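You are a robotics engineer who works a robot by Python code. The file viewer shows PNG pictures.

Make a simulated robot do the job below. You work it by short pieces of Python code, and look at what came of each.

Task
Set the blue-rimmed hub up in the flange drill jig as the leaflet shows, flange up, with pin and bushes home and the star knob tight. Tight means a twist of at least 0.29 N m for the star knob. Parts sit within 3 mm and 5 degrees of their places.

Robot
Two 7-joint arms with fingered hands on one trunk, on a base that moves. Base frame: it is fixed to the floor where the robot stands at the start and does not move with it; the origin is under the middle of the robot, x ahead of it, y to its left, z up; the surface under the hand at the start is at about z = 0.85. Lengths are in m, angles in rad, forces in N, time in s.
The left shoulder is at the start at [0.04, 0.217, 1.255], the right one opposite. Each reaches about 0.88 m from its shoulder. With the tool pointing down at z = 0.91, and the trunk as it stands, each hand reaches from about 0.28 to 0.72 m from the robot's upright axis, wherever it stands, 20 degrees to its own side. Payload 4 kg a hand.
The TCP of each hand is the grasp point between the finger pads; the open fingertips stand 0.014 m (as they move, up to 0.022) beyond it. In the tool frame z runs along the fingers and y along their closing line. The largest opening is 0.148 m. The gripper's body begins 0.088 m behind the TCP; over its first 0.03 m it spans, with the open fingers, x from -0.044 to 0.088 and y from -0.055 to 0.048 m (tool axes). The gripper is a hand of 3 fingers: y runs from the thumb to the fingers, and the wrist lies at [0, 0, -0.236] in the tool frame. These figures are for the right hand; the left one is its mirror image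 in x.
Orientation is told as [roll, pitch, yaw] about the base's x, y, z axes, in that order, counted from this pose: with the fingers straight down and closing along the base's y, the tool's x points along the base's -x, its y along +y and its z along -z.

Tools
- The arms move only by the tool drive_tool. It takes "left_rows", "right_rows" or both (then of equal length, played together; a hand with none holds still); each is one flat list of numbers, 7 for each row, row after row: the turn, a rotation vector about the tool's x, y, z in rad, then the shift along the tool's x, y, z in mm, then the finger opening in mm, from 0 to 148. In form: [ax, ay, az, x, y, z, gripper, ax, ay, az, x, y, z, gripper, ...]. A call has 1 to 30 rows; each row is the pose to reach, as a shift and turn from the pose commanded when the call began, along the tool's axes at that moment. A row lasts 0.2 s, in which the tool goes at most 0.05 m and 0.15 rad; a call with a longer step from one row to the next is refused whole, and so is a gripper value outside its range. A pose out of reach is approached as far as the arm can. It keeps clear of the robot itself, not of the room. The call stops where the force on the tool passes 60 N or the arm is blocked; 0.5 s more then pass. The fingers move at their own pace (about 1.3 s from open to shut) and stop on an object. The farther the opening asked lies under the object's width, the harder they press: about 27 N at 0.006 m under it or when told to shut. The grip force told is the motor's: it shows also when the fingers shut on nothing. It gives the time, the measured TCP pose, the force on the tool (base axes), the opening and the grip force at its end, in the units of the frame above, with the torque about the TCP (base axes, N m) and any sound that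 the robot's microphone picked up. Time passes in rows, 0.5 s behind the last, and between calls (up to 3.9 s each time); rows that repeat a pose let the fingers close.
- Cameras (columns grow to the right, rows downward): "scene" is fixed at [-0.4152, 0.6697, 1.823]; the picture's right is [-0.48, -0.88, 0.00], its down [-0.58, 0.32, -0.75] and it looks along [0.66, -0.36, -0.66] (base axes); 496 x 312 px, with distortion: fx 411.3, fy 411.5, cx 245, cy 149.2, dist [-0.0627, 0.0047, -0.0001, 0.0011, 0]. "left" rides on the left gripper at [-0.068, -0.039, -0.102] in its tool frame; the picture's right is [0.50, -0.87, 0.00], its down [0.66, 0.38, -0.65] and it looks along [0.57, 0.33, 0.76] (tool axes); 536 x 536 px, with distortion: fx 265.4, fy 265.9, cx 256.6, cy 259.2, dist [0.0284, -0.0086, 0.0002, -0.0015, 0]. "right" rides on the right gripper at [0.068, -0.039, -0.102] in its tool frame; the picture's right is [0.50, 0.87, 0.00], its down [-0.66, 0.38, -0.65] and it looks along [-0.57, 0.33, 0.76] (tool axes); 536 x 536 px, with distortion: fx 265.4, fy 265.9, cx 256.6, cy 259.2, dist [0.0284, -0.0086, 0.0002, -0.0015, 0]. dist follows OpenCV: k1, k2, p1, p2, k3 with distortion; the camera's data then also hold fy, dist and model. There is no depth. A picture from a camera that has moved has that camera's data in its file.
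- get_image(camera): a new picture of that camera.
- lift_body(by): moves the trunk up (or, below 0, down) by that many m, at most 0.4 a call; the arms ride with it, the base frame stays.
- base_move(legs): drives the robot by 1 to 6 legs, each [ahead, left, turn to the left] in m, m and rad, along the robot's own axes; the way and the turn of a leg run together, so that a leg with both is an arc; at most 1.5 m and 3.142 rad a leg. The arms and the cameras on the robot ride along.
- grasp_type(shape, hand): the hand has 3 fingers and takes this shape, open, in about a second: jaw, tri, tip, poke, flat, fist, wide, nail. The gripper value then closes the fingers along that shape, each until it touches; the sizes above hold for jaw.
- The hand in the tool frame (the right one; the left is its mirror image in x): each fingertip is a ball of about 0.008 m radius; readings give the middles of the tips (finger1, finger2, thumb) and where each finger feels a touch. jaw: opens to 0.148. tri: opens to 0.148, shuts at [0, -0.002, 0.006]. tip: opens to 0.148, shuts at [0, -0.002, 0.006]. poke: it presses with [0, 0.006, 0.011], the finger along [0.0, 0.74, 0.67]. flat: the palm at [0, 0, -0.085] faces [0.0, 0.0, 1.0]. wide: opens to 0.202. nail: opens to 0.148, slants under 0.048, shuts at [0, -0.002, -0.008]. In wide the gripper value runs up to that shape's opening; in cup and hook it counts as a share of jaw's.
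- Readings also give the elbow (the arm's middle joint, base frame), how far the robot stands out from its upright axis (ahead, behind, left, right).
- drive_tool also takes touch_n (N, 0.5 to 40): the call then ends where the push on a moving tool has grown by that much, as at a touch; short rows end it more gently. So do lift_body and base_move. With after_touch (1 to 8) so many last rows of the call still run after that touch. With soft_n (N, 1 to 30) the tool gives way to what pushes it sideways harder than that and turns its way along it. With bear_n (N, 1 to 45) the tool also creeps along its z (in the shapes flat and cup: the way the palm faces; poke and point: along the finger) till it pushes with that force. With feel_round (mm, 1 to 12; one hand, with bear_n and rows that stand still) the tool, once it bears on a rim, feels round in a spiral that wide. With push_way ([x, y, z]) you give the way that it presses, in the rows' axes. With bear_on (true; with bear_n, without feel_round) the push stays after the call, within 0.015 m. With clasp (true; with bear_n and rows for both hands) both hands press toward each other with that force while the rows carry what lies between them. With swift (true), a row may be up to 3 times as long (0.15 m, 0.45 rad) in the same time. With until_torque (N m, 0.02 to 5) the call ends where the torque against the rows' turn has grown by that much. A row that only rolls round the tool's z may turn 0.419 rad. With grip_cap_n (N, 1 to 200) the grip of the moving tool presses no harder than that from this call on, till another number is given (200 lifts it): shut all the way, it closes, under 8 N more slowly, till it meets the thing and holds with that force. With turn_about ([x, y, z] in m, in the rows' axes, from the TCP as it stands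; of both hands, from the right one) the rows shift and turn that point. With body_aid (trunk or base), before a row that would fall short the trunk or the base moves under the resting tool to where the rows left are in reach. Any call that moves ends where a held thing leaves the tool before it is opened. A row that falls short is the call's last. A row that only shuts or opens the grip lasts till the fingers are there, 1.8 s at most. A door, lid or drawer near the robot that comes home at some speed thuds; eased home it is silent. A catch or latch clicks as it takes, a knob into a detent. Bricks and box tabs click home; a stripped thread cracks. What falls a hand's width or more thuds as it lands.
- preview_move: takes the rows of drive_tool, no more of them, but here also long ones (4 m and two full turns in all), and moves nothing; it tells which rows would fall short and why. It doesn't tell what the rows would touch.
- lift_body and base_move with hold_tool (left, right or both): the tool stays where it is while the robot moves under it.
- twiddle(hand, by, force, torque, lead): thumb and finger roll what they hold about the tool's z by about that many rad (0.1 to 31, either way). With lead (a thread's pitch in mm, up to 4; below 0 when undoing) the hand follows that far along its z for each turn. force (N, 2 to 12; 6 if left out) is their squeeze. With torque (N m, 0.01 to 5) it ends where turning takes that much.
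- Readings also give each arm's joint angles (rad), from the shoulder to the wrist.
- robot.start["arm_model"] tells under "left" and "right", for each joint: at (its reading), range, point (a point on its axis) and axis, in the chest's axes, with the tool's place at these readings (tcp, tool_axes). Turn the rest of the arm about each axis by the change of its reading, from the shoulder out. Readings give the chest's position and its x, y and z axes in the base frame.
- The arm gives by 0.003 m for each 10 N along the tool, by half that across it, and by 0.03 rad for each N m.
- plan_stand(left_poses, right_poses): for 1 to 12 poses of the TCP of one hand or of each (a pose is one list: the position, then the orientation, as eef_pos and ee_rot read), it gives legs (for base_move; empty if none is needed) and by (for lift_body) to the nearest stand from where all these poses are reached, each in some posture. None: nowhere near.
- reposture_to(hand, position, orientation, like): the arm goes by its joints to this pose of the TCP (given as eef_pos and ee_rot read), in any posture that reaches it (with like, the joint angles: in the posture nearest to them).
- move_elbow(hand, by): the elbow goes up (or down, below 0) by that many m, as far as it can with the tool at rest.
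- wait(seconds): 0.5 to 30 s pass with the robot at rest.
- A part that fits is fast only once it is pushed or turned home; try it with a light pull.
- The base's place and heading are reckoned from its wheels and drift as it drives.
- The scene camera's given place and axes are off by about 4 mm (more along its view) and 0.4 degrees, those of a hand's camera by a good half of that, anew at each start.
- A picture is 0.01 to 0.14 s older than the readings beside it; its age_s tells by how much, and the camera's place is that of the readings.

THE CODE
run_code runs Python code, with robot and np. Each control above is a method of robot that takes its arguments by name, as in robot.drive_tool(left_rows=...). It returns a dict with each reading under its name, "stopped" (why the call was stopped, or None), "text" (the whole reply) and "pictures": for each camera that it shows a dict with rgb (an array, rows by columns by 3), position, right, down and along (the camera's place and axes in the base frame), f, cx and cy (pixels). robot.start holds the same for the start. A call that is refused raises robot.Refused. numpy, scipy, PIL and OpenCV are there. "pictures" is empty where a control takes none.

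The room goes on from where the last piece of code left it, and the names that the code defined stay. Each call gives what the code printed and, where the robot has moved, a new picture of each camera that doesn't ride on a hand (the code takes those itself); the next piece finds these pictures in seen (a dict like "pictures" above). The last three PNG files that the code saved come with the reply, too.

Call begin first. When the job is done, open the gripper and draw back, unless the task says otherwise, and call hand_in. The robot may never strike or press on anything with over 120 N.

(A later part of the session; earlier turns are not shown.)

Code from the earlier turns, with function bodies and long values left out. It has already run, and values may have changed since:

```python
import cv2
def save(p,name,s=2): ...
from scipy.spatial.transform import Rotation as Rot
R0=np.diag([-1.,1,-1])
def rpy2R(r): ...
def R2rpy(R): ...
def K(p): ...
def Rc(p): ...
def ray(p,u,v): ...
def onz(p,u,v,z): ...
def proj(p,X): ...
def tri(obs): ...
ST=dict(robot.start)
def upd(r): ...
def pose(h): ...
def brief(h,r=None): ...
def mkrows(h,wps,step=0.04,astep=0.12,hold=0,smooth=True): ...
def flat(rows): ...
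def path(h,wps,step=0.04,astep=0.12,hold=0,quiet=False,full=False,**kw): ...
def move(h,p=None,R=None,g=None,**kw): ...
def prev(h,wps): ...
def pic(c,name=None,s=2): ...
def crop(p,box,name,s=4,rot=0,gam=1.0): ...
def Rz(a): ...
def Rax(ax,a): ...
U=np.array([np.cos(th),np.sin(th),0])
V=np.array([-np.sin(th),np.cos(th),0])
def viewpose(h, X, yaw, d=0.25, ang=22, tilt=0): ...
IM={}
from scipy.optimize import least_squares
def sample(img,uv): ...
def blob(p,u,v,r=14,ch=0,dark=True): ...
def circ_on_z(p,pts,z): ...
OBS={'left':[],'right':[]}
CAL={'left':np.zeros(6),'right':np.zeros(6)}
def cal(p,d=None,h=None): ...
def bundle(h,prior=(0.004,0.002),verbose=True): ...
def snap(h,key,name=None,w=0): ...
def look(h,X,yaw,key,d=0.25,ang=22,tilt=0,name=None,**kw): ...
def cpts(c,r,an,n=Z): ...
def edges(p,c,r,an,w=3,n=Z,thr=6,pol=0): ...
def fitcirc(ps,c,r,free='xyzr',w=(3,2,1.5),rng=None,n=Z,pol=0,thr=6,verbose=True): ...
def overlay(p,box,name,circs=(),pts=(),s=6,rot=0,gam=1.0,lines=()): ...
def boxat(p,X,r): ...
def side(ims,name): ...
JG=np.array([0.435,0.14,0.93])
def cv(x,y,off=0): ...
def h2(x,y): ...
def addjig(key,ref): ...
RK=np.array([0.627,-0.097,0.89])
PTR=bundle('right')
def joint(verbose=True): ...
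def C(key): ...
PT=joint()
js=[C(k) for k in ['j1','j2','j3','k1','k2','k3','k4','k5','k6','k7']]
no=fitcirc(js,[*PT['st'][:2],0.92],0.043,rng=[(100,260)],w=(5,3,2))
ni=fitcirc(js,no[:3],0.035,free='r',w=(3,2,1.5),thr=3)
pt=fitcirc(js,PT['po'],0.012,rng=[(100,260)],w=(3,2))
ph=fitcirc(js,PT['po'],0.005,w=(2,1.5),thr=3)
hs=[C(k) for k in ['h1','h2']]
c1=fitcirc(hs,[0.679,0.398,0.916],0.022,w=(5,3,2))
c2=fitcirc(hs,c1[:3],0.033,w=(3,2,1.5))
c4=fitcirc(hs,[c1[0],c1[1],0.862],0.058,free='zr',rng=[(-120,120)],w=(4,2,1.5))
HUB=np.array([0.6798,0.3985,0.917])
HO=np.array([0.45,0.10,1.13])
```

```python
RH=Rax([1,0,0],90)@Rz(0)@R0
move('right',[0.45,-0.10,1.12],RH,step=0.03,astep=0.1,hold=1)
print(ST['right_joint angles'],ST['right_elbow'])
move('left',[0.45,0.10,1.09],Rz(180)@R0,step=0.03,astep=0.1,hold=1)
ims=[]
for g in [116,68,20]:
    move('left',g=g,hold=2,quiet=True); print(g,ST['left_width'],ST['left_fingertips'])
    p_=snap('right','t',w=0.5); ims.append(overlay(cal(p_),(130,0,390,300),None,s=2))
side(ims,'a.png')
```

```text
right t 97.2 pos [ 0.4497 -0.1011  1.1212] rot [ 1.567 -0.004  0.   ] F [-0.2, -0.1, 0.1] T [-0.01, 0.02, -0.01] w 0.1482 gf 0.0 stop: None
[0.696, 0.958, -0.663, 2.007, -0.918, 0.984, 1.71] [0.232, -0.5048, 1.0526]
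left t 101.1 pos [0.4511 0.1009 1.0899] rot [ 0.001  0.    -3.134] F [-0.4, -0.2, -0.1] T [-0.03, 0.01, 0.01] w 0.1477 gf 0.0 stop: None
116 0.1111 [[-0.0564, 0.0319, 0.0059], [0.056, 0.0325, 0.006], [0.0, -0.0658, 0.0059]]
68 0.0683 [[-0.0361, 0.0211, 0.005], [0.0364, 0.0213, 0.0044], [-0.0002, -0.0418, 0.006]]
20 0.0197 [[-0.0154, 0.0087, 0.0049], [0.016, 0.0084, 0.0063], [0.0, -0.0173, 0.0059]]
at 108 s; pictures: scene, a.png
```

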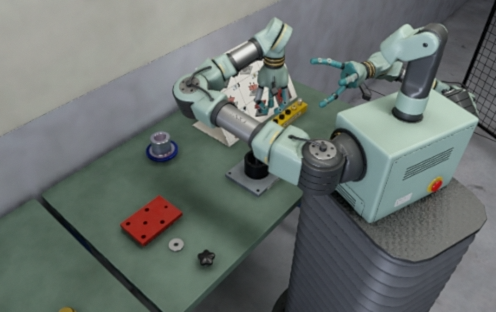

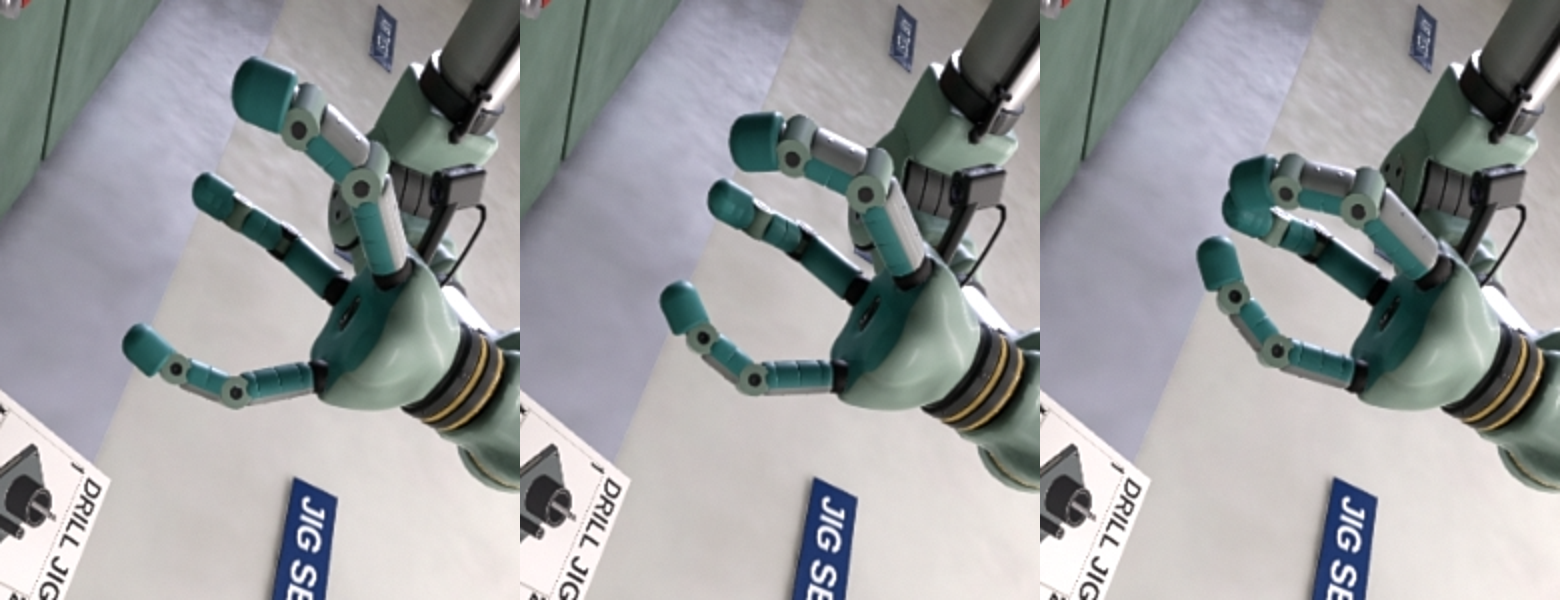

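```python
def settle(h,p,R=None,n=2,tol=0.0006,**kw):
    R=pose(h)[1] if R is None else R
    for i in range(n):
        upd(robot.wait(seconds=0.5))
        q,Q=pose(h); e=np.linalg.norm(q-p); ea=np.linalg.norm(Rot.from_matrix(Q.T@R).as_rotvec())
        if e<tol and ea<0.006: break
        move(h,p,R,hold=1,quiet=True,**kw)
    brief(h)
RL=Rz(150)@R0
path('left',[([0.50,0.30,1.07],RL,104),(HUB+[0,0,0.08],RL,104)],step=0.03,hold=1)
move('left',[HUB[0],HUB[1],0.893],RL,step=0.012,touch_n=6)
settle('left',np.array([HUB[0],HUB[1],0.892]),RL)
p_=snap('left','h3',w=0.5)
overlay(C('h3'),(0,0,536,536),'a.png',[c1,c2,c4],s=2)
```

```text
left t 112.1 pos [0.6822 0.3957 0.9979] rot [ 0.001 -0.004  2.615] F [0.1, -0.3, -0.5] T [0.01, 0.01, -0.02] w 0.102 gf 0.1 stop: None
left t 117.0 pos [0.6787 0.3988 0.892 ] rot [0.002 0.001 2.614] F [0.2, -0.1, 0.4] T [0.01, -0.01, 0.02] w 0.102 gf 0.0 stop: None
left t 119.3 pos [0.6799 0.3985 0.892 ] rot [ 0.006 -0.002  2.621] F [-0.5, -0.3, -0.2] T [0.01, 0.05, -0.02] w 0.102 gf 0.1 stop: None
at 120 s; pictures: scene, a.png
```

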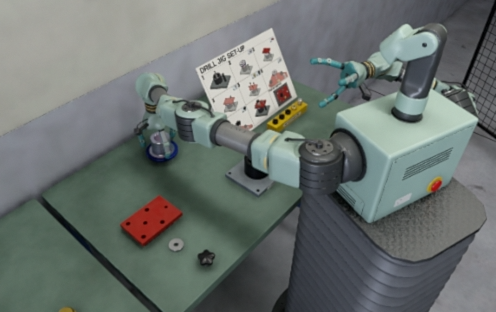

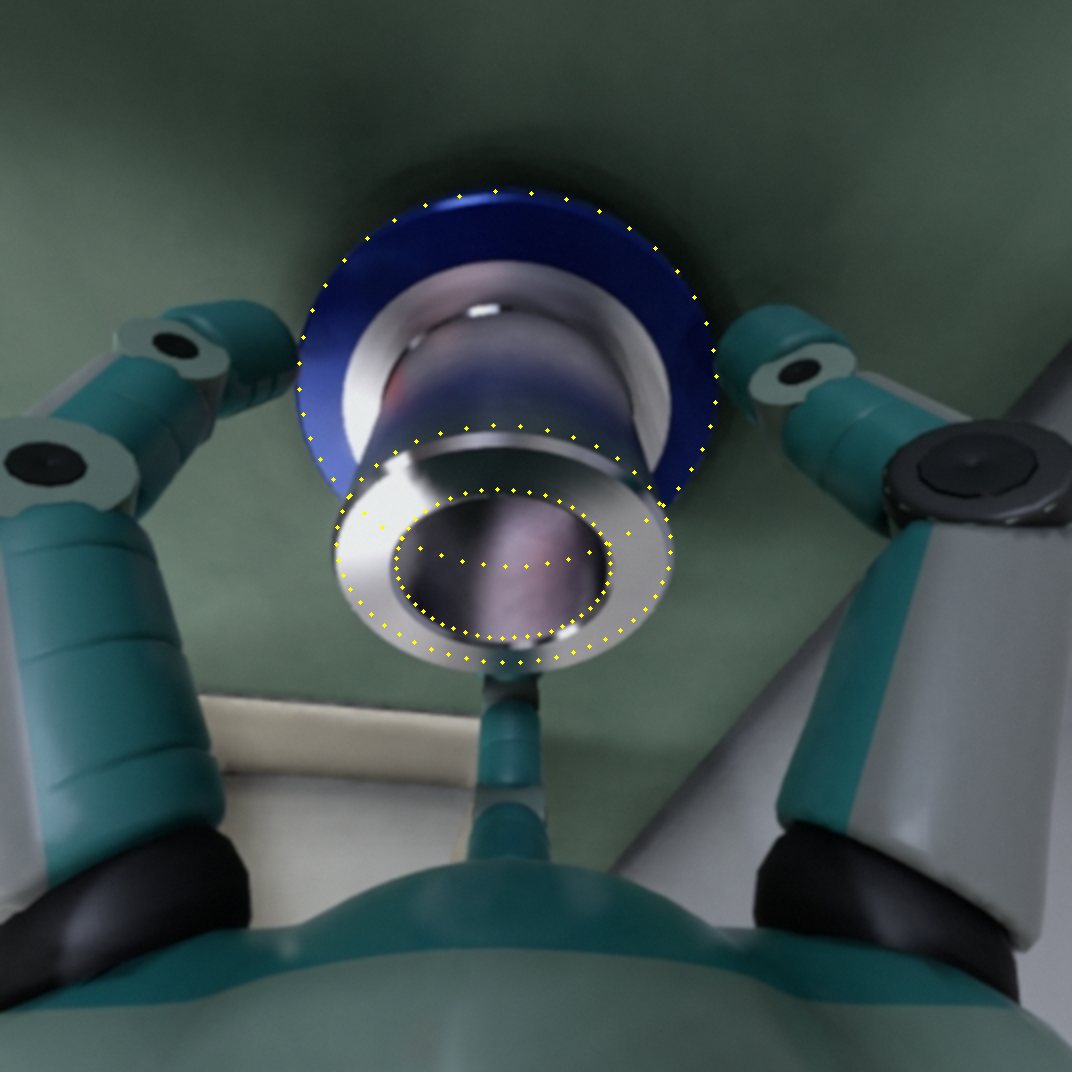

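```python
hs=[C(k) for k in ['h1','h2','h3']]
c1=fitcirc(hs,[0.6795,0.398,0.919],0.022,w=(5,3,2))
c3=fitcirc(hs,[c1[0],c1[1],0.863],0.045,free='xyzr',rng=[(-110,110)],w=(5,2,1.5))
move('left',g=76,quiet=True)
r=move('left',g=55,hold=3,full=True)
p0=pose('left')[0]
r=move('left',p0+[0,0,0.03],RL,step=0.008,hold=3)
print(ST['left_fingertips'])
snap('left','h4','a.png')
```

```text
circle [0.6797 0.3985 0.9184 0.0219] n [68, 71, 50] med res 0.33
circle [0.6796 0.3982 0.8639 0.045 ] n [56, 56, 53] med res 0.24
time_s: 123.6
left_eef_pos: [0.6797, 0.3986, 0.8915]
left_ee_rot: [0.006, -0.002, 2.621]
left_ft_force: [1.7, 0.7, -0.4]
left_mean force: [0.08, 0.48, -0.15]
left_torque: [-0.01, 0.01, 0.05]
left_width: 0.061
left_gripper_force: 26.3
left_shape: jaw
left_fingertips: [[-0.0334, 0.0191, 0.0047], [0.0327, 0.0188, 0.0056], [-0.0001, -0.0371, 0.0056]]
left_touch: [[-0.0293, 0.0179, 0.0047], [0.0295, 0.0168, 0.0054], [-0.0002, -0.0315, 0.0046]]
left_joint angles: [1.438, 0.522, -1.548, 0.532, -2.124, 1.744, 0.524]
left_elbow: [0.4011, 0.3695, 1.1669]
right_eef_pos: [0.4501, -0.1017, 1.1197]
right_ee_rot: [1.567, -0.004, -0.001]
right_ft_force: [-0.3, 0.0, -0.2]
right_mean force: [-0.03, -0.06, 0.02]
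right_torque: [-0.01, 0.01, -0.03]
right_width: 0.1482
right_gripper_force: 0.1
right_shape: jaw
right_fingertips: [[0.0711, 0.0413, 0.0053], [-0.0708, 0.0415, 0.0062], [-0.0001, -0.081, 0.0056]]
right_joint angles: [0.698, 0.962, -0.661, 2.012, -0.918, 0.979, 1.716]
right_elbow: [0.2331, -0.5043, 1.049]
left joints allow a turn about the tool's z of: [3.491, -2.618]
trunk travel left (down, up): [-0.38, 0.126]
robot x, y, heading: [0.0299, 0.0012, 0.001]
stands out: [0.709, 0.276, 0.496, 0.586]
chest position: [0.0361, 0.001, 1.2071]
chest axes: [[1.0, 0.0001, -0.0053], [-0.0001, 1.0, -0.0003], [0.0053, 0.0003, 1.0]]
left t 125.7 pos [0.6791 0.399  0.9217] rot [0.    0.002 2.613] F [-0.2, 0.4, -17.7] T [0.03, -0.02, -0.03] w 0.0608 gf 25.9 stop: None
[[-0.0342, 0.0203, 0.0056], [0.0327, 0.0188, 0.0059], [-0.0001, -0.0371, 0.0056]]
at 126 s; pictures: scene, a.png
```

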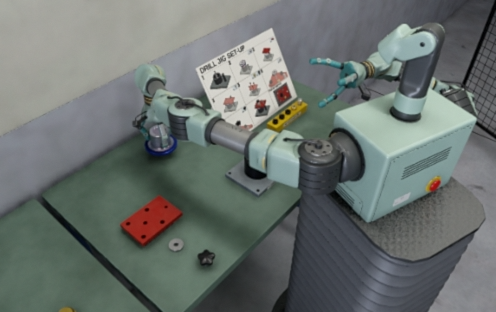

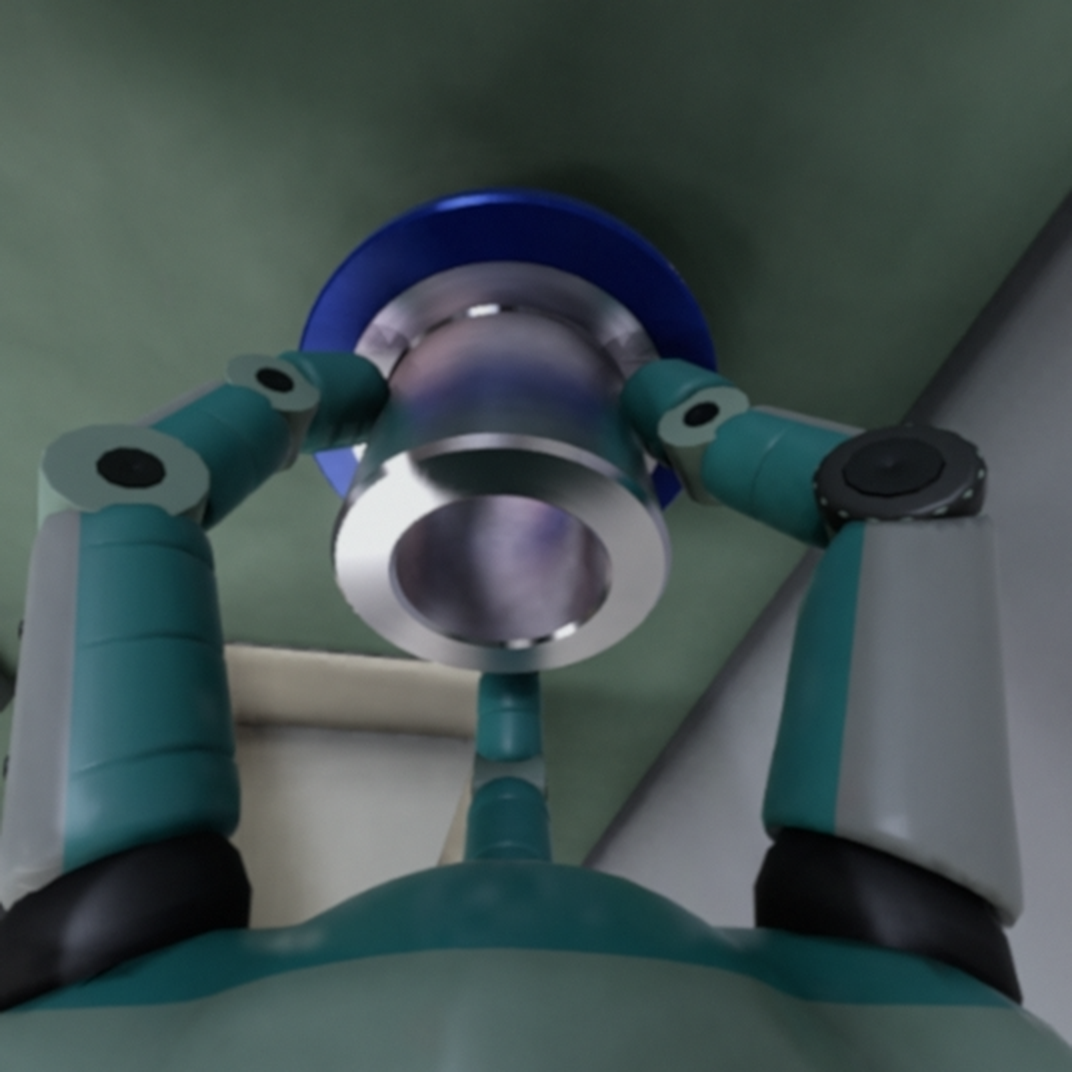

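```python
path('left',[([0.64,0.39,0.98],RL,None),([0.52,0.34,1.02],Rz(120)@R0,None)],step=0.015,astep=0.06,hold=1)
move('left',[0.50,0.31,1.04],Rax([1,0,0],-45)@Rz(120)@R0,step=0.015,astep=0.06,hold=2)
print(ST['left_fingertips'],ST['left_joint angles'],ST['left_elbow'])
snap('left','h5','a.png')
```

```text
left t 130.3 pos [0.5194 0.3392 1.0196] rot [-0.002  0.     2.097] F [-0.6, 0.0, -17.4] T [0.03, -0.01, -0.01] w 0.0608 gf 26.1 stop: None
left t 133.8 pos [0.5014 0.3114 1.0401] rot [0.463 0.655 2.257] F [0.1, 0.5, -16.8] T [0.2, -0.01, -0.03] w 0.0607 gf 25.4 stop: None
[[-0.0348, 0.0177, 0.005], [0.0316, 0.0175, 0.0052], [0.0005, -0.038, 0.0056]] [1.281, 1.197, -1.175, 1.592, -1.461, 1.688, 0.365] [0.2247, 0.5459, 1.1784]
at 134 s; pictures: scene, a.png
```

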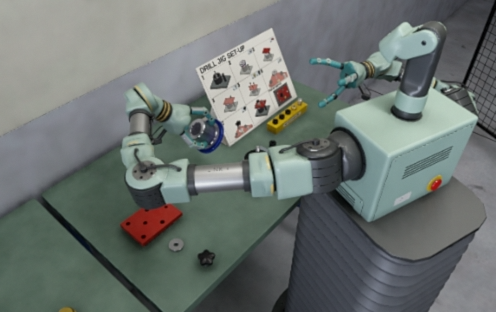

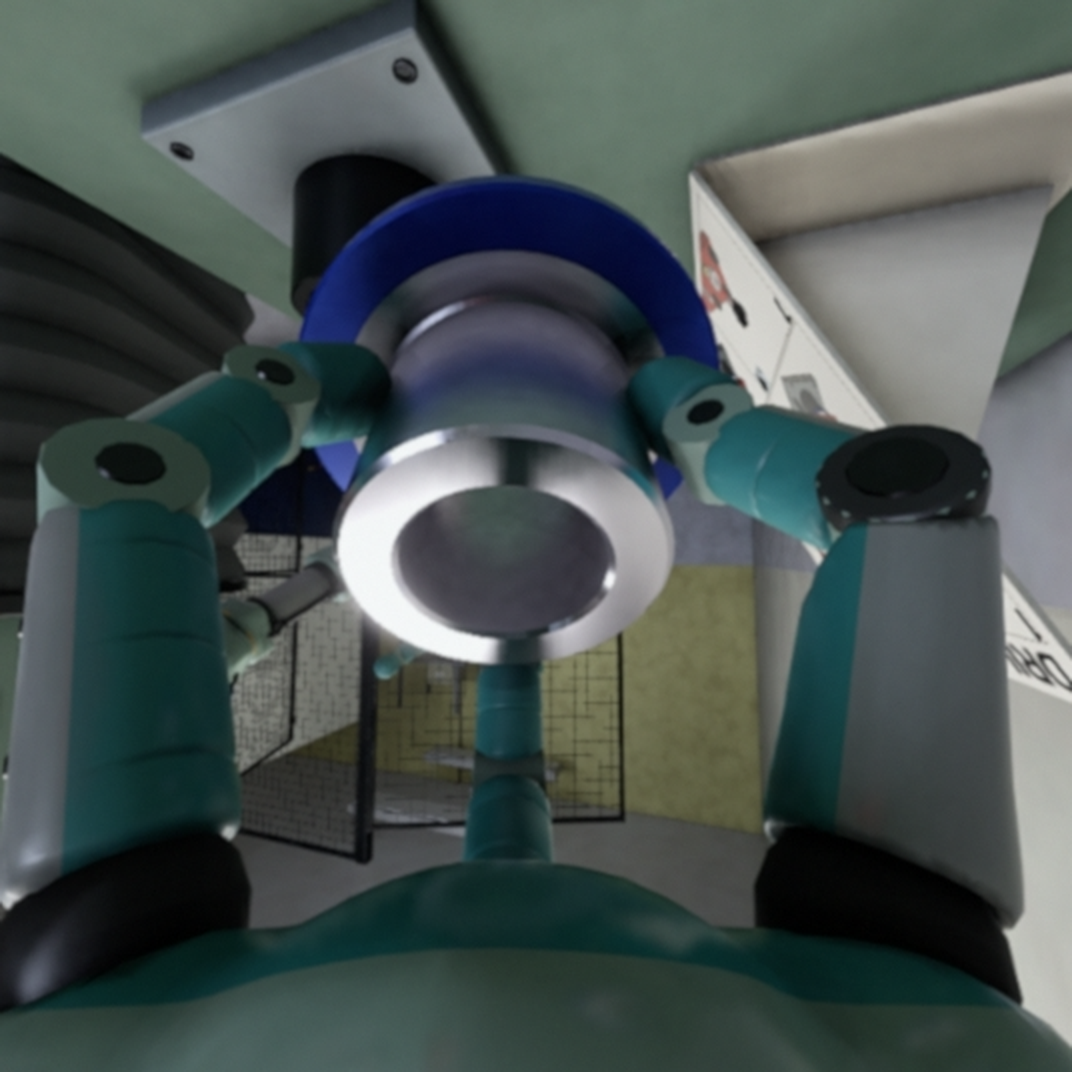

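```python
RLH=Rax([1,0,0],-90)@Rz(120)@R0
move('left',[0.47,0.28,1.12],RLH,step=0.015,astep=0.06,hold=2)
print(ST['left_fingertips'],ST['left_joint angles'],ST['left_elbow'])
snap('left','h6','a.png',w=1)
prev('right',[([0.47,0.12,1.12],RH,None),([0.47,0.26,1.12],RH,None)])
move('right',[0.47,0.13,1.12],RH,step=0.025,hold=1)
snap('right','h7','b.png',w=1); brief('left')
```

```text
left t 137.9 pos [0.4679 0.2795 1.1204] rot [1.573 1.045 3.14 ] F [-0.5, 0.0, -17.0] T [0.28, 0.03, 0.01] w 0.0618 gf 26.6 stop: None
[[-0.0362, 0.015, 0.0047], [0.0303, 0.0155, 0.0047], [0.0001, -0.0398, 0.0054]] [0.927, 1.262, -1.004, 1.574, -0.632, 1.56, 0.007] [0.1885, 0.558, 1.146]
every row is in reach
right fingertips at the last pose, as now bent (base frame): [[0.398, 0.265, 1.164], [0.54, 0.265, 1.164], [0.469, 0.266, 1.041]]
right t 142.0 pos [0.4691 0.1288 1.1211] rot [1.574 0.006 0.004] F [-1.1, -0.2, 0.5] T [-0.01, 0.04, -0.02] w 0.1482 gf 0.1 stop: None
left t 143.0 pos [0.4678 0.2794 1.1203] rot [ 1.572  1.051 -3.141] F [0.5, -0.9, -17.1] T [0.3, -0.03, -0.02] w 0.0618 gf 26.9 stop: None
at 143 s; pictures: scene, a.png, b.png
```

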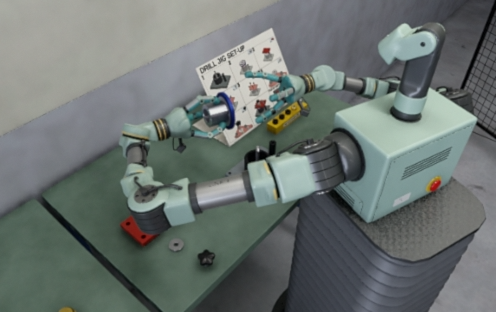

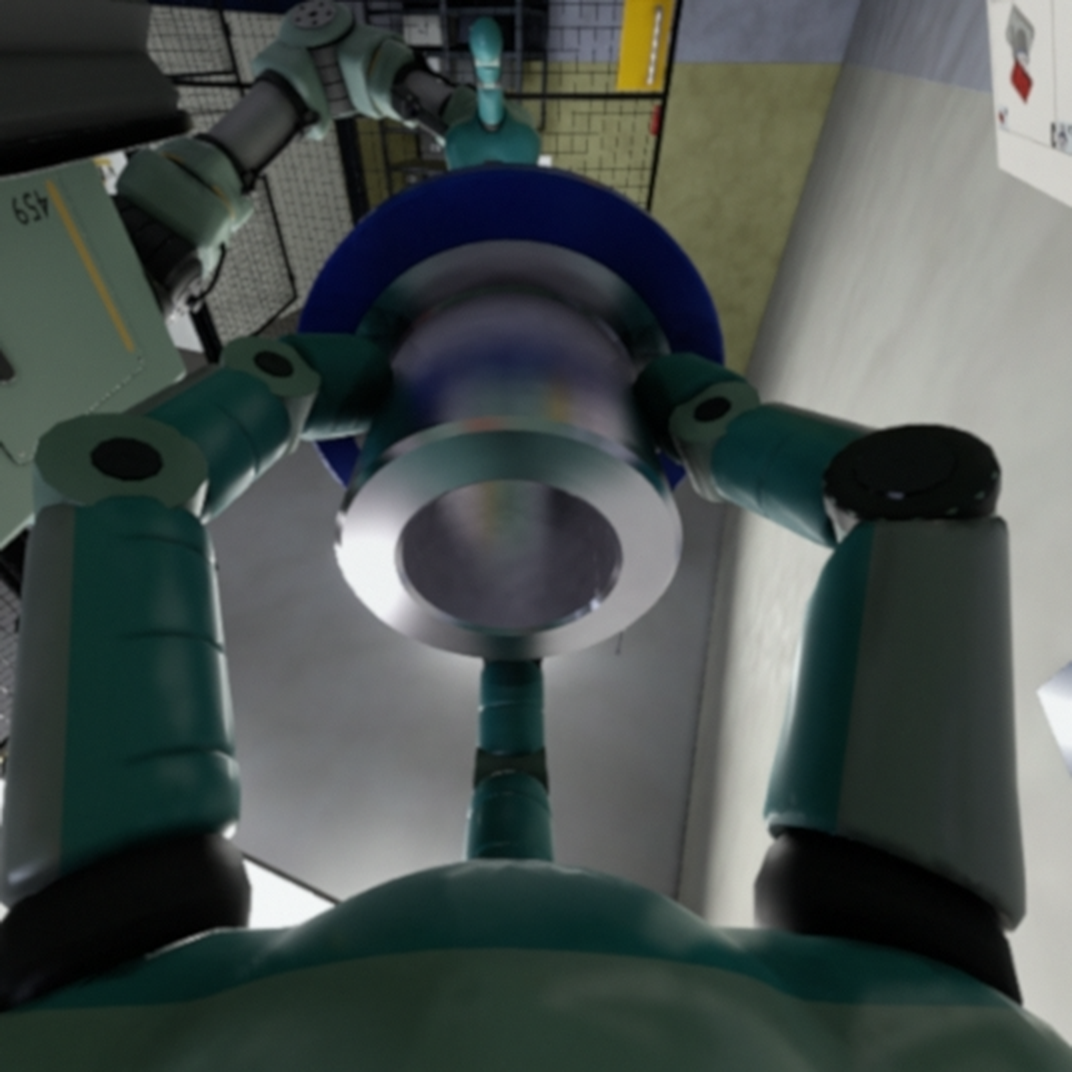

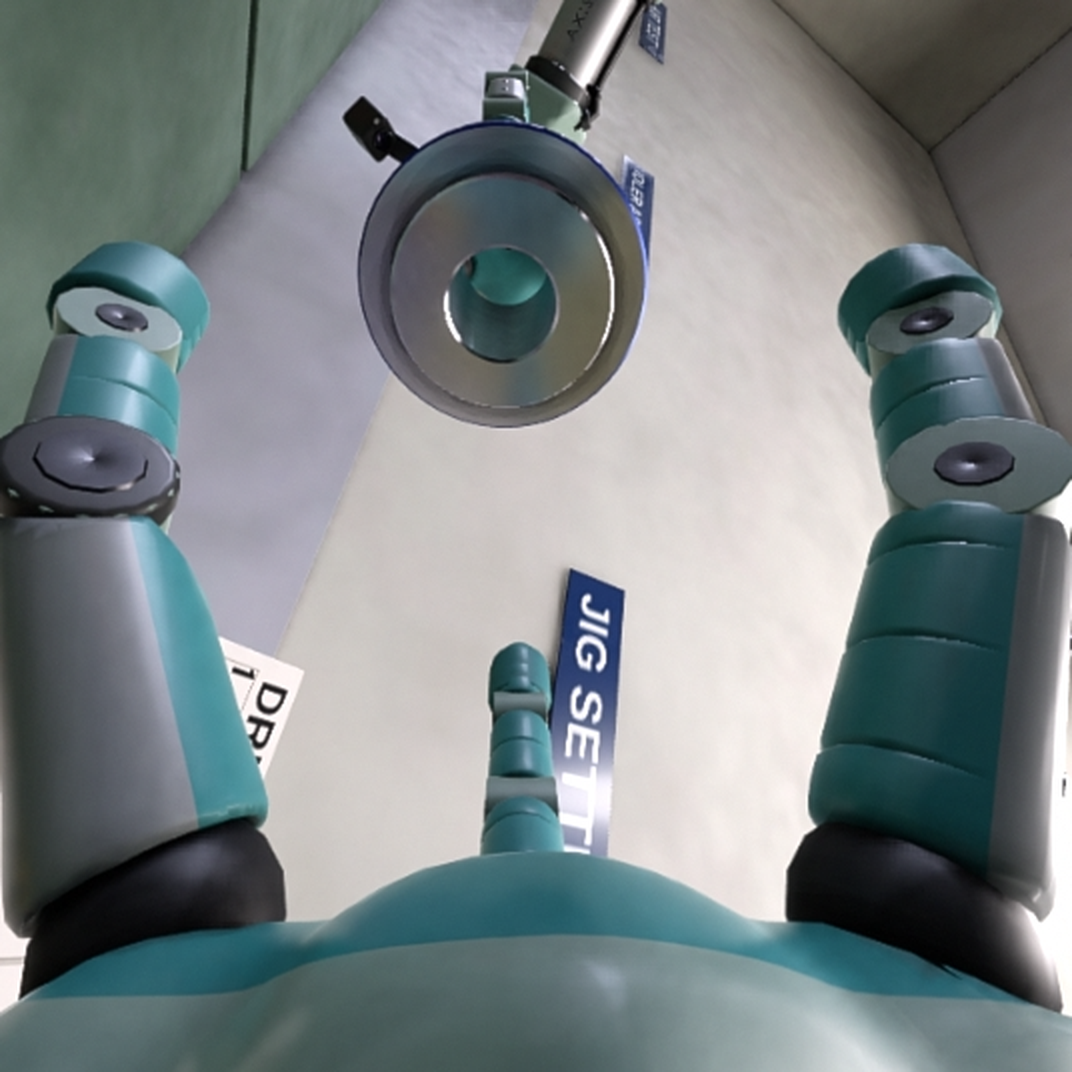

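```python
def fitbody(feats,c,n,par={},free=(),w=(4,2.5,1.5),fixaxis=False,verbose=True,thr=6):
    # feats: (view, axial offset or name, radius or name, angle ranges relative to the camera side or None)
    par=dict(par); c=np.array(c,float); n=np.array(n,float); n/=np.linalg.norm(n)
    val=lambda v,P_:P_[v] if isinstance(v,str) else v
    def basis(n,view,c):
        a=view['position']-c; a=a-n*(a@n); a/=np.linalg.norm(a); return a,np.cross(n,a)
    def pts(view,c,n,off,r,an):
        a,b=basis(n,view,c); return c+n*off+r*(np.outer(np.cos(an),a)+np.outer(np.sin(an),b))
    for wi in w:
        E=[]
        for ft in feats:
            view,off,r,rng=ft[:4]; pol=ft[4] if len(ft)>4 else 0
            an=np.radians(np.concatenate([np.arange(a,b+.1,4) for a,b in (rng or [(0,356)])]))
            o,rr=val(off,par),val(r,par)
            img=cv2.GaussianBlur(view['rgb'].astype(float),(0,0),0.6)
            uv=proj(view,pts(view,c,n,o,rr,an)); t=proj(view,pts(view,c,n,o,rr,an+.01))-uv; t/=np.linalg.norm(t,axis=1)[:,None]
            nn=np.c_[t[:,1],-t[:,0]]; nn*=np.sign(((proj(view,pts(view,c,n,o,rr*1.05,an))-uv)*nn).sum(1))[:,None]
            ss=np.arange(-wi-.5,wi+.51,0.25); out=[]
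            for a,q,m in zip(an,uv,nn):
                s=np.array([sample(img[:,:,k],q+np.outer(ss,m)) for k in range(3)]).T; d=s[4:]-s[:-4]
                g=np.linalg.norm(d,axis=1) if pol==0 else pol*d.sum(1)/1.732
                i=g.argmax()
                if g[i]>thr and 0<i<len(g)-1:
                    lo=max(0,i-5);hi=min(len(g),i+6); ww=np.clip(g[lo:hi]-0.6*g[i],0,None)
                    out.append((a,*(q+m*(ss[2:-2][lo:hi]@ww/ww.sum())),*m))
            E.append(np.array(out))
        e1=np.cross(n,[0.3,0.5,0.8]); e1/=np.linalg.norm(e1); e2=np.cross(n,e1)
        def unpack(x):
            n2=n+e1*x[3]+e2*x[4]; P_=dict(par); P_.update(zip(free,x[5:])); return c+x[:3],n2/np.linalg.norm(n2),P_
        def f(x):
            c2,n2,P_=unpack(x)
            return np.concatenate([((proj(ft[0],pts(ft[0],c2,n2,val(ft[1],P_),val(ft[2],P_),e[:,0]))-e[:,1:3])*e[:,3:5]).sum(1) for ft,e in zip(feats,E) if len(e)]+[x[3:5]*(1e4 if fixaxis else 1)])
        s=least_squares(f,np.r_[np.zeros(5),[par[k] for k in free]],x_scale=1e-3,loss='cauchy',f_scale=0.4); c,n,par=unpack(s.x)
    if verbose: print('c',c,'n',n,{k:round(float(v),4) for k,v in par.items()},[len(e) for e in E],'res',np.median(abs(s.fun)).round(2))
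    circs=[np.r_[c+n*val(ft[1],par),val(ft[2],par),n] for ft in feats]
    return c,n,par,circs
lp,lR=pose('left'); n0=lR[:,2]; cH=lp+n0*0.0276+[0,0,-0.004]   # flange underside centre, n toward the flange face
v6,v7=C('h6'),C('h7')
par=dict(top=0.014,rim=0.010,rr=0.0575,rf=0.045,rb=0.022)
cH,nH,par,cs=fitbody([(v6,-0.0545,0.0219,None),(v6,0,0.045,[(-50,50)])],cH,n0,w=(6,3,2))
cH,nH,par,cs=fitbody([(v6,-0.0545,0.0219,None),(v6,0,0.045,[(-50,50)]),(v7,'top','rb',None),(v7,'rim','rr',[(80,280)]),(v7,'top','rf',None)],cH,nH,par,['top','rim','rr','rf','rb'],w=(6,3,2))
side([overlay(v6,(130,70,390,350),None,cs[:2],s=3),overlay(v7,(160,40,350,230),None,cs[2:]+[np.r_[cH,0.0575,nH]],s=4.5)],'a.png')
```

```text
c [0.4692 0.2551 1.1144] n [-0.0032 -1.     -0.009 ] {} [81, 25] res 0.28
Traceback (most recent call last):
  File "code27", line 42, in <module>
    cH,nH,par,cs=fitbody([(v6,-0.0545,0.0219,None),(v6,0,0.045,[(-50,50)]),(v7,'top','rb',None),(v7,'rim','rr',[(80,280)]),(v7,'top','rf',None)],cH,nH,par,['top','rim','rr','rf','rb'],w=(6,3,2))
                 ~~~~~~~^^^^^^^^^^^^^^^^^^^^^^^^^^^^^^^^^^^^^^^^^^^^^^^^^^^^^^^^^^^^^^^^^^^^^^^^^^^^^^^^^^^^^^^^^^^^^^^^^^^^^^^^^^^^^^^^^^^^^^^^^^^^^^^^^^^^^^^^^^^^^^^^^^^^^^^^^^^^^^^^^^^^^^^^^^
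  File "code27", line 15, in fitbody
    o,rr=val(off,par),val(r,par)
         ~~~^^^^^^^^^
  File "code27", line 5, in <lambda>
    val=lambda v,P_:P_[v] if isinstance(v,str) else v
                    ~~^^^
KeyError: 'top'
at 143 s; pictures: none, as the robot has not moved
```

```python
par=dict(top=0.016,rim=0.010,rr=0.0575,rf=0.045,rb=0.022)
cH,nH,par,cs=fitbody([(v6,-0.0545,0.0219,None),(v6,0,0.045,[(-50,50)]),(v7,'top','rb',None),(v7,'rim','rr',[(80,280)]),(v7,'top','rf',None)],cH,nH,par,['top','rim','rr','rf','rb'],w=(6,3,2))
side([overlay(v6,(130,70,390,350),None,cs[:2],s=3),overlay(v7,(160,40,350,230),None,cs[2:]+[np.r_[cH,0.0575,nH]],s=4.5)],'a.png')
move('right',[0.44,0.20,1.10],RH,step=0.02,hold=1)
snap('right','h8',w=1); crop(IM['h8'],(100,60,420,380),'b.png',3.5)
```

```text
c [0.4686 0.2548 1.1148] n [-0.015  -0.9999 -0.0063] {'top': 0.0221, 'rim': 0.0183, 'rr': 0.0545, 'rf': 0.0424, 'rb': 0.0205} [80, 25, 77, 51, 87] res 0.25
right t 145.3 pos [0.4412 0.2003 1.0997] rot [ 1.572  0.    -0.001] F [-1.0, 0.9, 0.5] T [0.01, 0.02, 0.01] w 0.1482 gf 0.1 stop: None
at 146 s; pictures: scene, a.png, b.png
```

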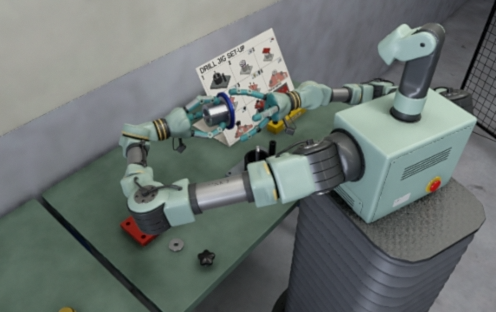

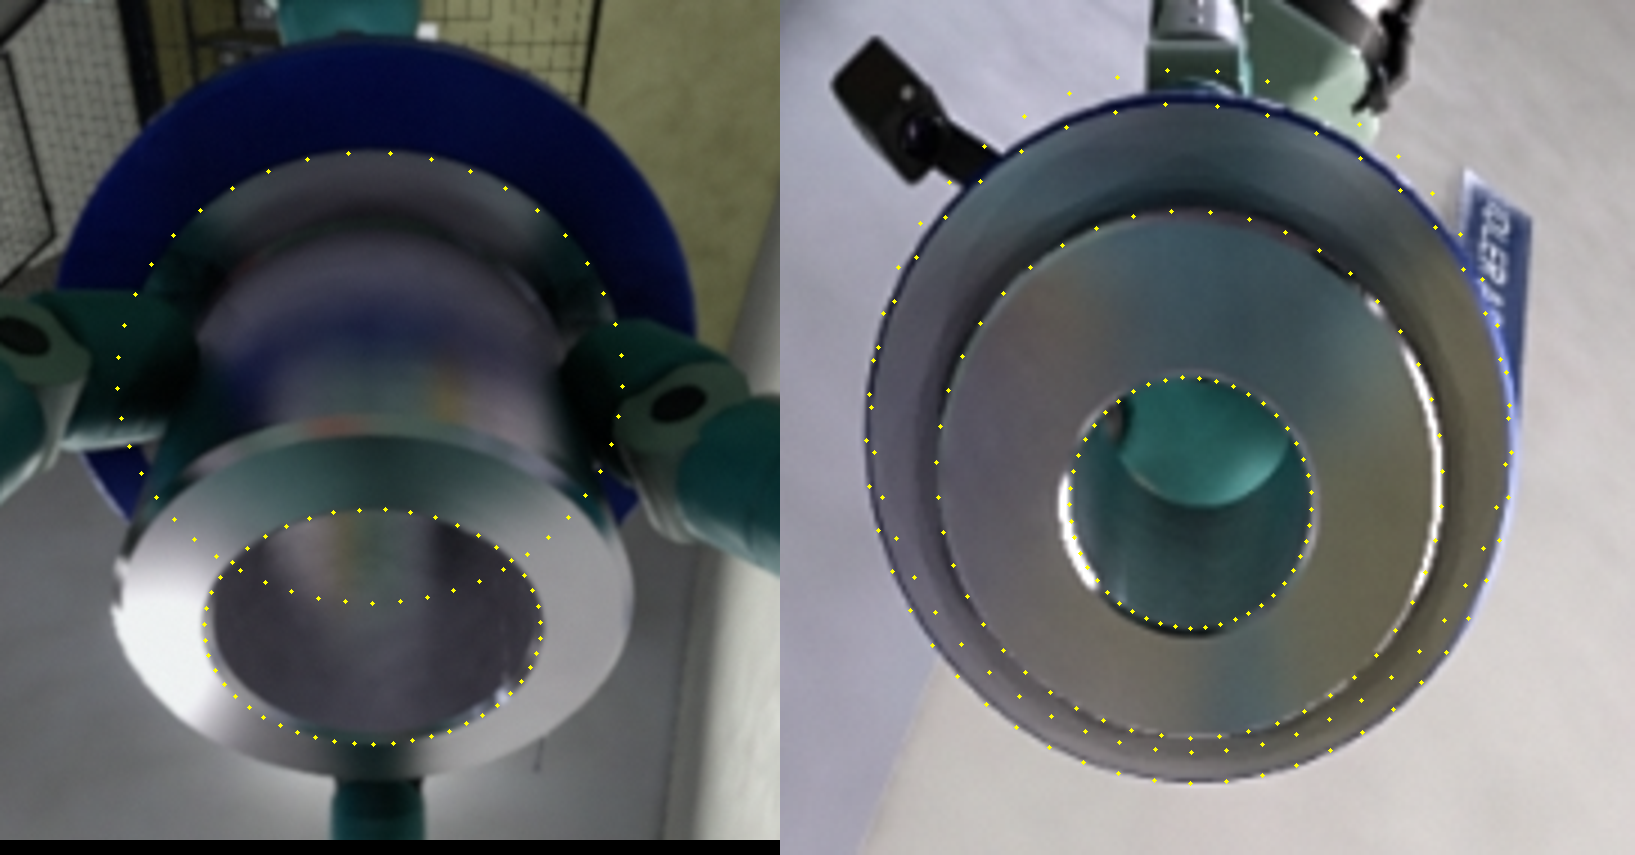

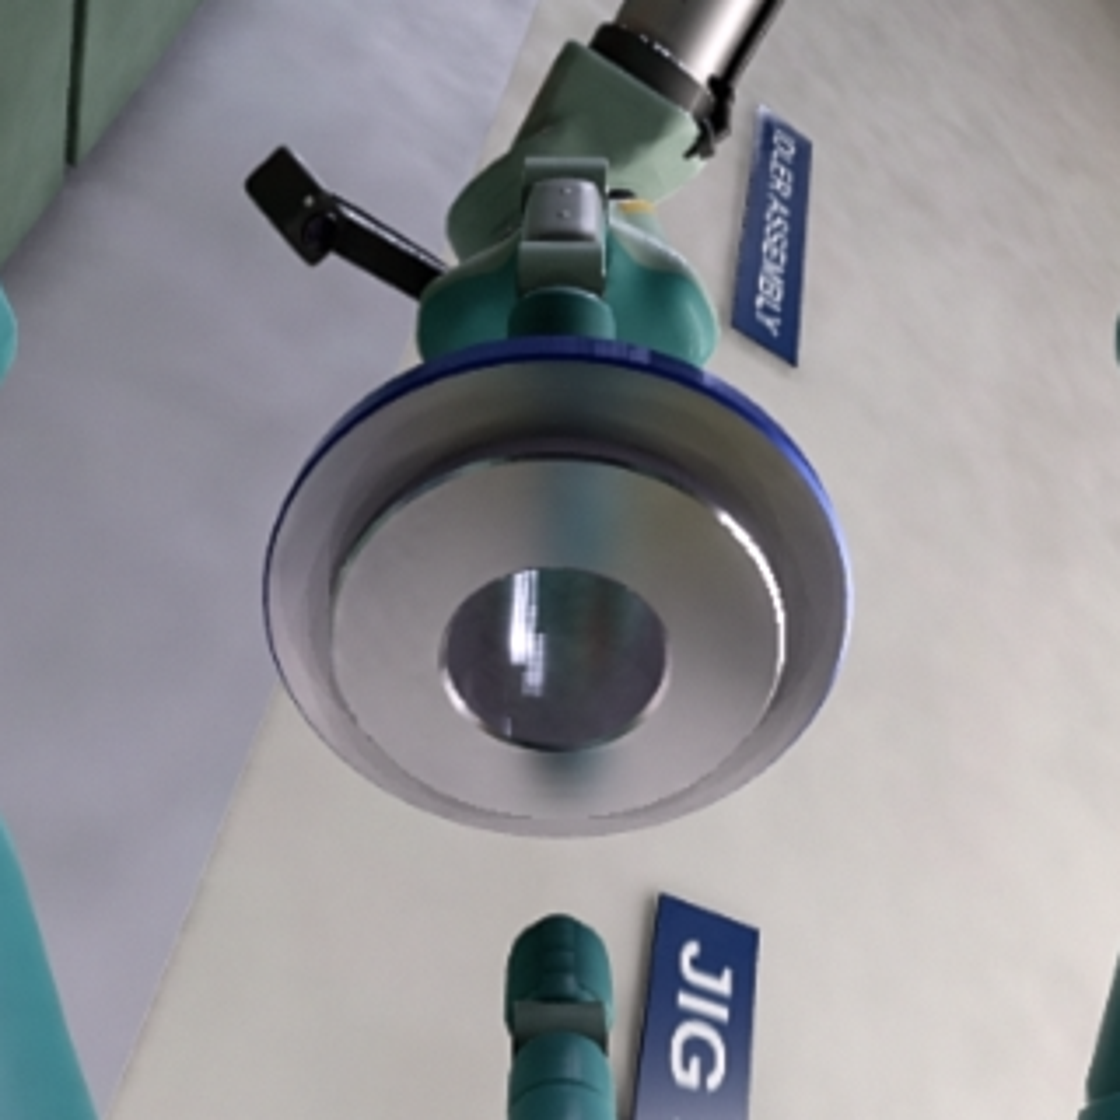

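```python
v8=C('h8')
par=dict(top=0.016,rim=0.011,rr=0.0575,rf=0.044,rb=0.0215,und=0.0)
c0=np.array([0.4686,0.2535,1.1148])
ft=[(v7,'top','rb',None),(v7,'rim','rr',[(80,280)]),(v7,'top','rf',None),(v8,'top','rb',None),(v8,'rim','rr',[(-30,30)]),(v8,'rim','rr',[(100,260)]),(v8,'top','rf',None)]
c2_,n2_,par,cs=fitbody(ft,c0,[0,-1,-0.01],par,['rim','rr','rf','rb'],w=(7,4,2,1.5))
c2_,n2_,par,cs=fitbody(ft+[(v8,'und','rr',[(-30,30)])],c2_,n2_,par,['rim','rr','rf','rb','und'],w=(3,2,1.5))
side([overlay(v8,(160,140,360,310),None,cs[3:],s=4.5),overlay(v7,(160,40,350,230),None,cs[:3]+cs[-1:],s=4.)],'a.png')
```

```text
c [0.4693 0.2525 1.1158] n [ 0.0007 -0.9996 -0.0272] {'top': 0.016, 'rim': 0.0101, 'rr': 0.0568, 'rf': 0.0432, 'rb': 0.021, 'und': 0.0} [78, 45, 88, 67, 13, 39, 75] res 0.23
c [0.4693 0.2525 1.1158] n [ 0.0004 -0.9996 -0.0271] {'top': 0.016, 'rim': 0.0101, 'rr': 0.0568, 'rf': 0.0432, 'rb': 0.021, 'und': 0.0028} [77, 45, 88, 67, 13, 39, 75, 16] res 0.22
at 146 s; pictures: a.png
```

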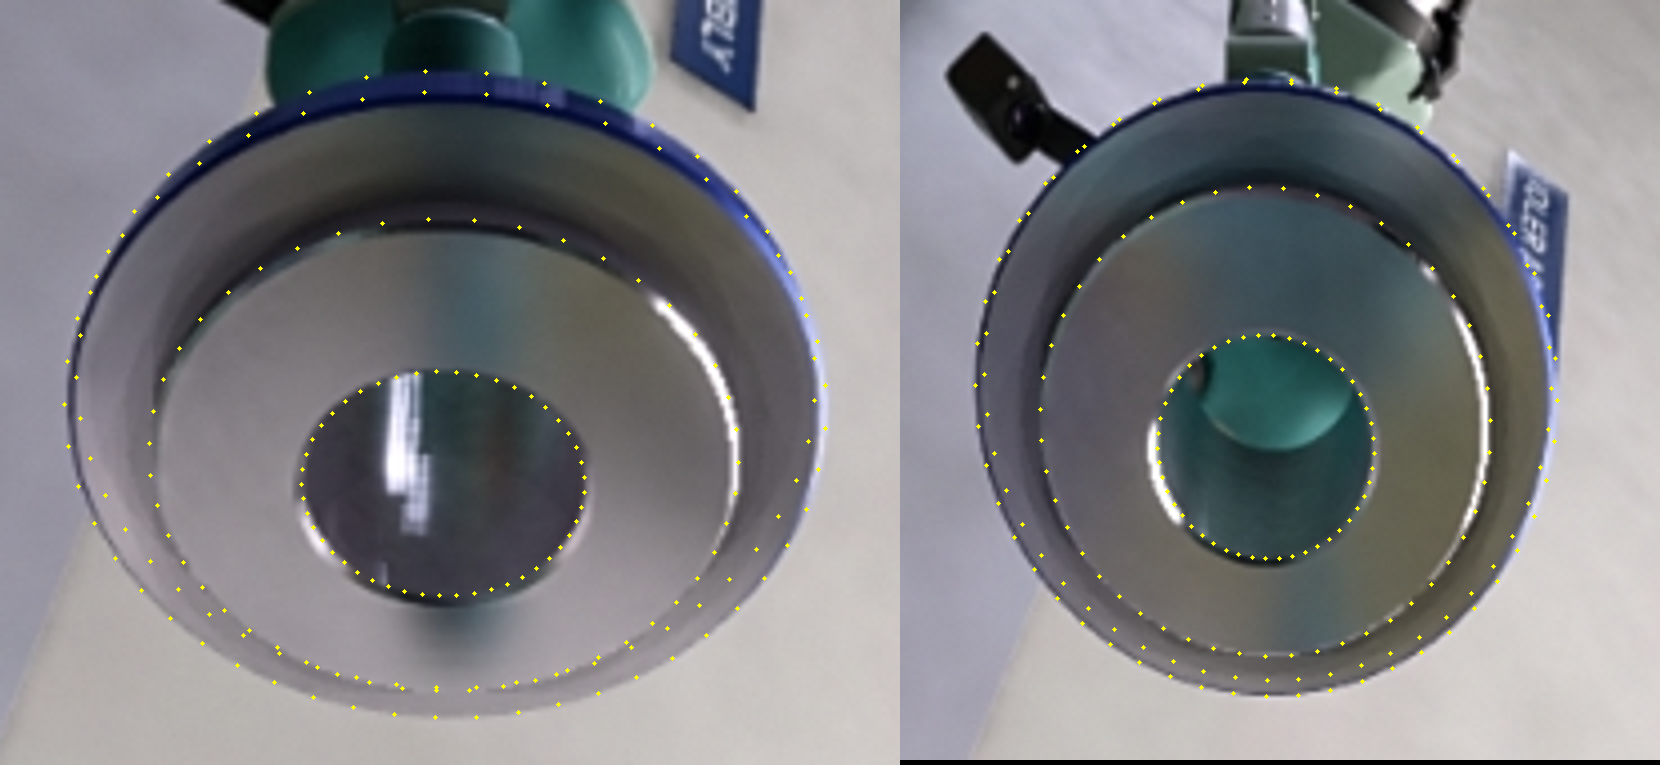

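```python
tp=np.array([0.4692,0.2465,1.1155])
move('right',[0.4692,0.205,1.1155],RH,step=0.01,hold=1,quiet=True)
move('right',tp,RH,step=0.008,touch_n=5,quiet=True)
settle('right',tp,RH)
move('right',g=128,hold=1,quiet=True)
snap('right','h9','a.png',w=0.5); snap('left','h10','b.png'); brief('left'); brief('right')
```

```text
right t 152.6 pos [0.4696 0.248  1.115 ] rot [ 1.573 -0.006  0.002] F [0.4, -0.3, 0.0] T [-0.03, 0.02, 0.0] w 0.1482 gf 0.1 stop: None
left t 154.9 pos [0.4679 0.2796 1.1202] rot [ 1.573  1.05  -3.142] F [0.3, -0.2, -18.2] T [0.27, -0.03, -0.01] w 0.0618 gf 26.8 stop: None
right t 154.9 pos [0.4696 0.2479 1.1149] rot [ 1.571 -0.006  0.002] F [-0.7, -1.1, -0.7] T [0.01, 0.01, 0.02] w 0.1269 gf 0.1 stop: None
at 155 s; pictures: scene, a.png, b.png
```

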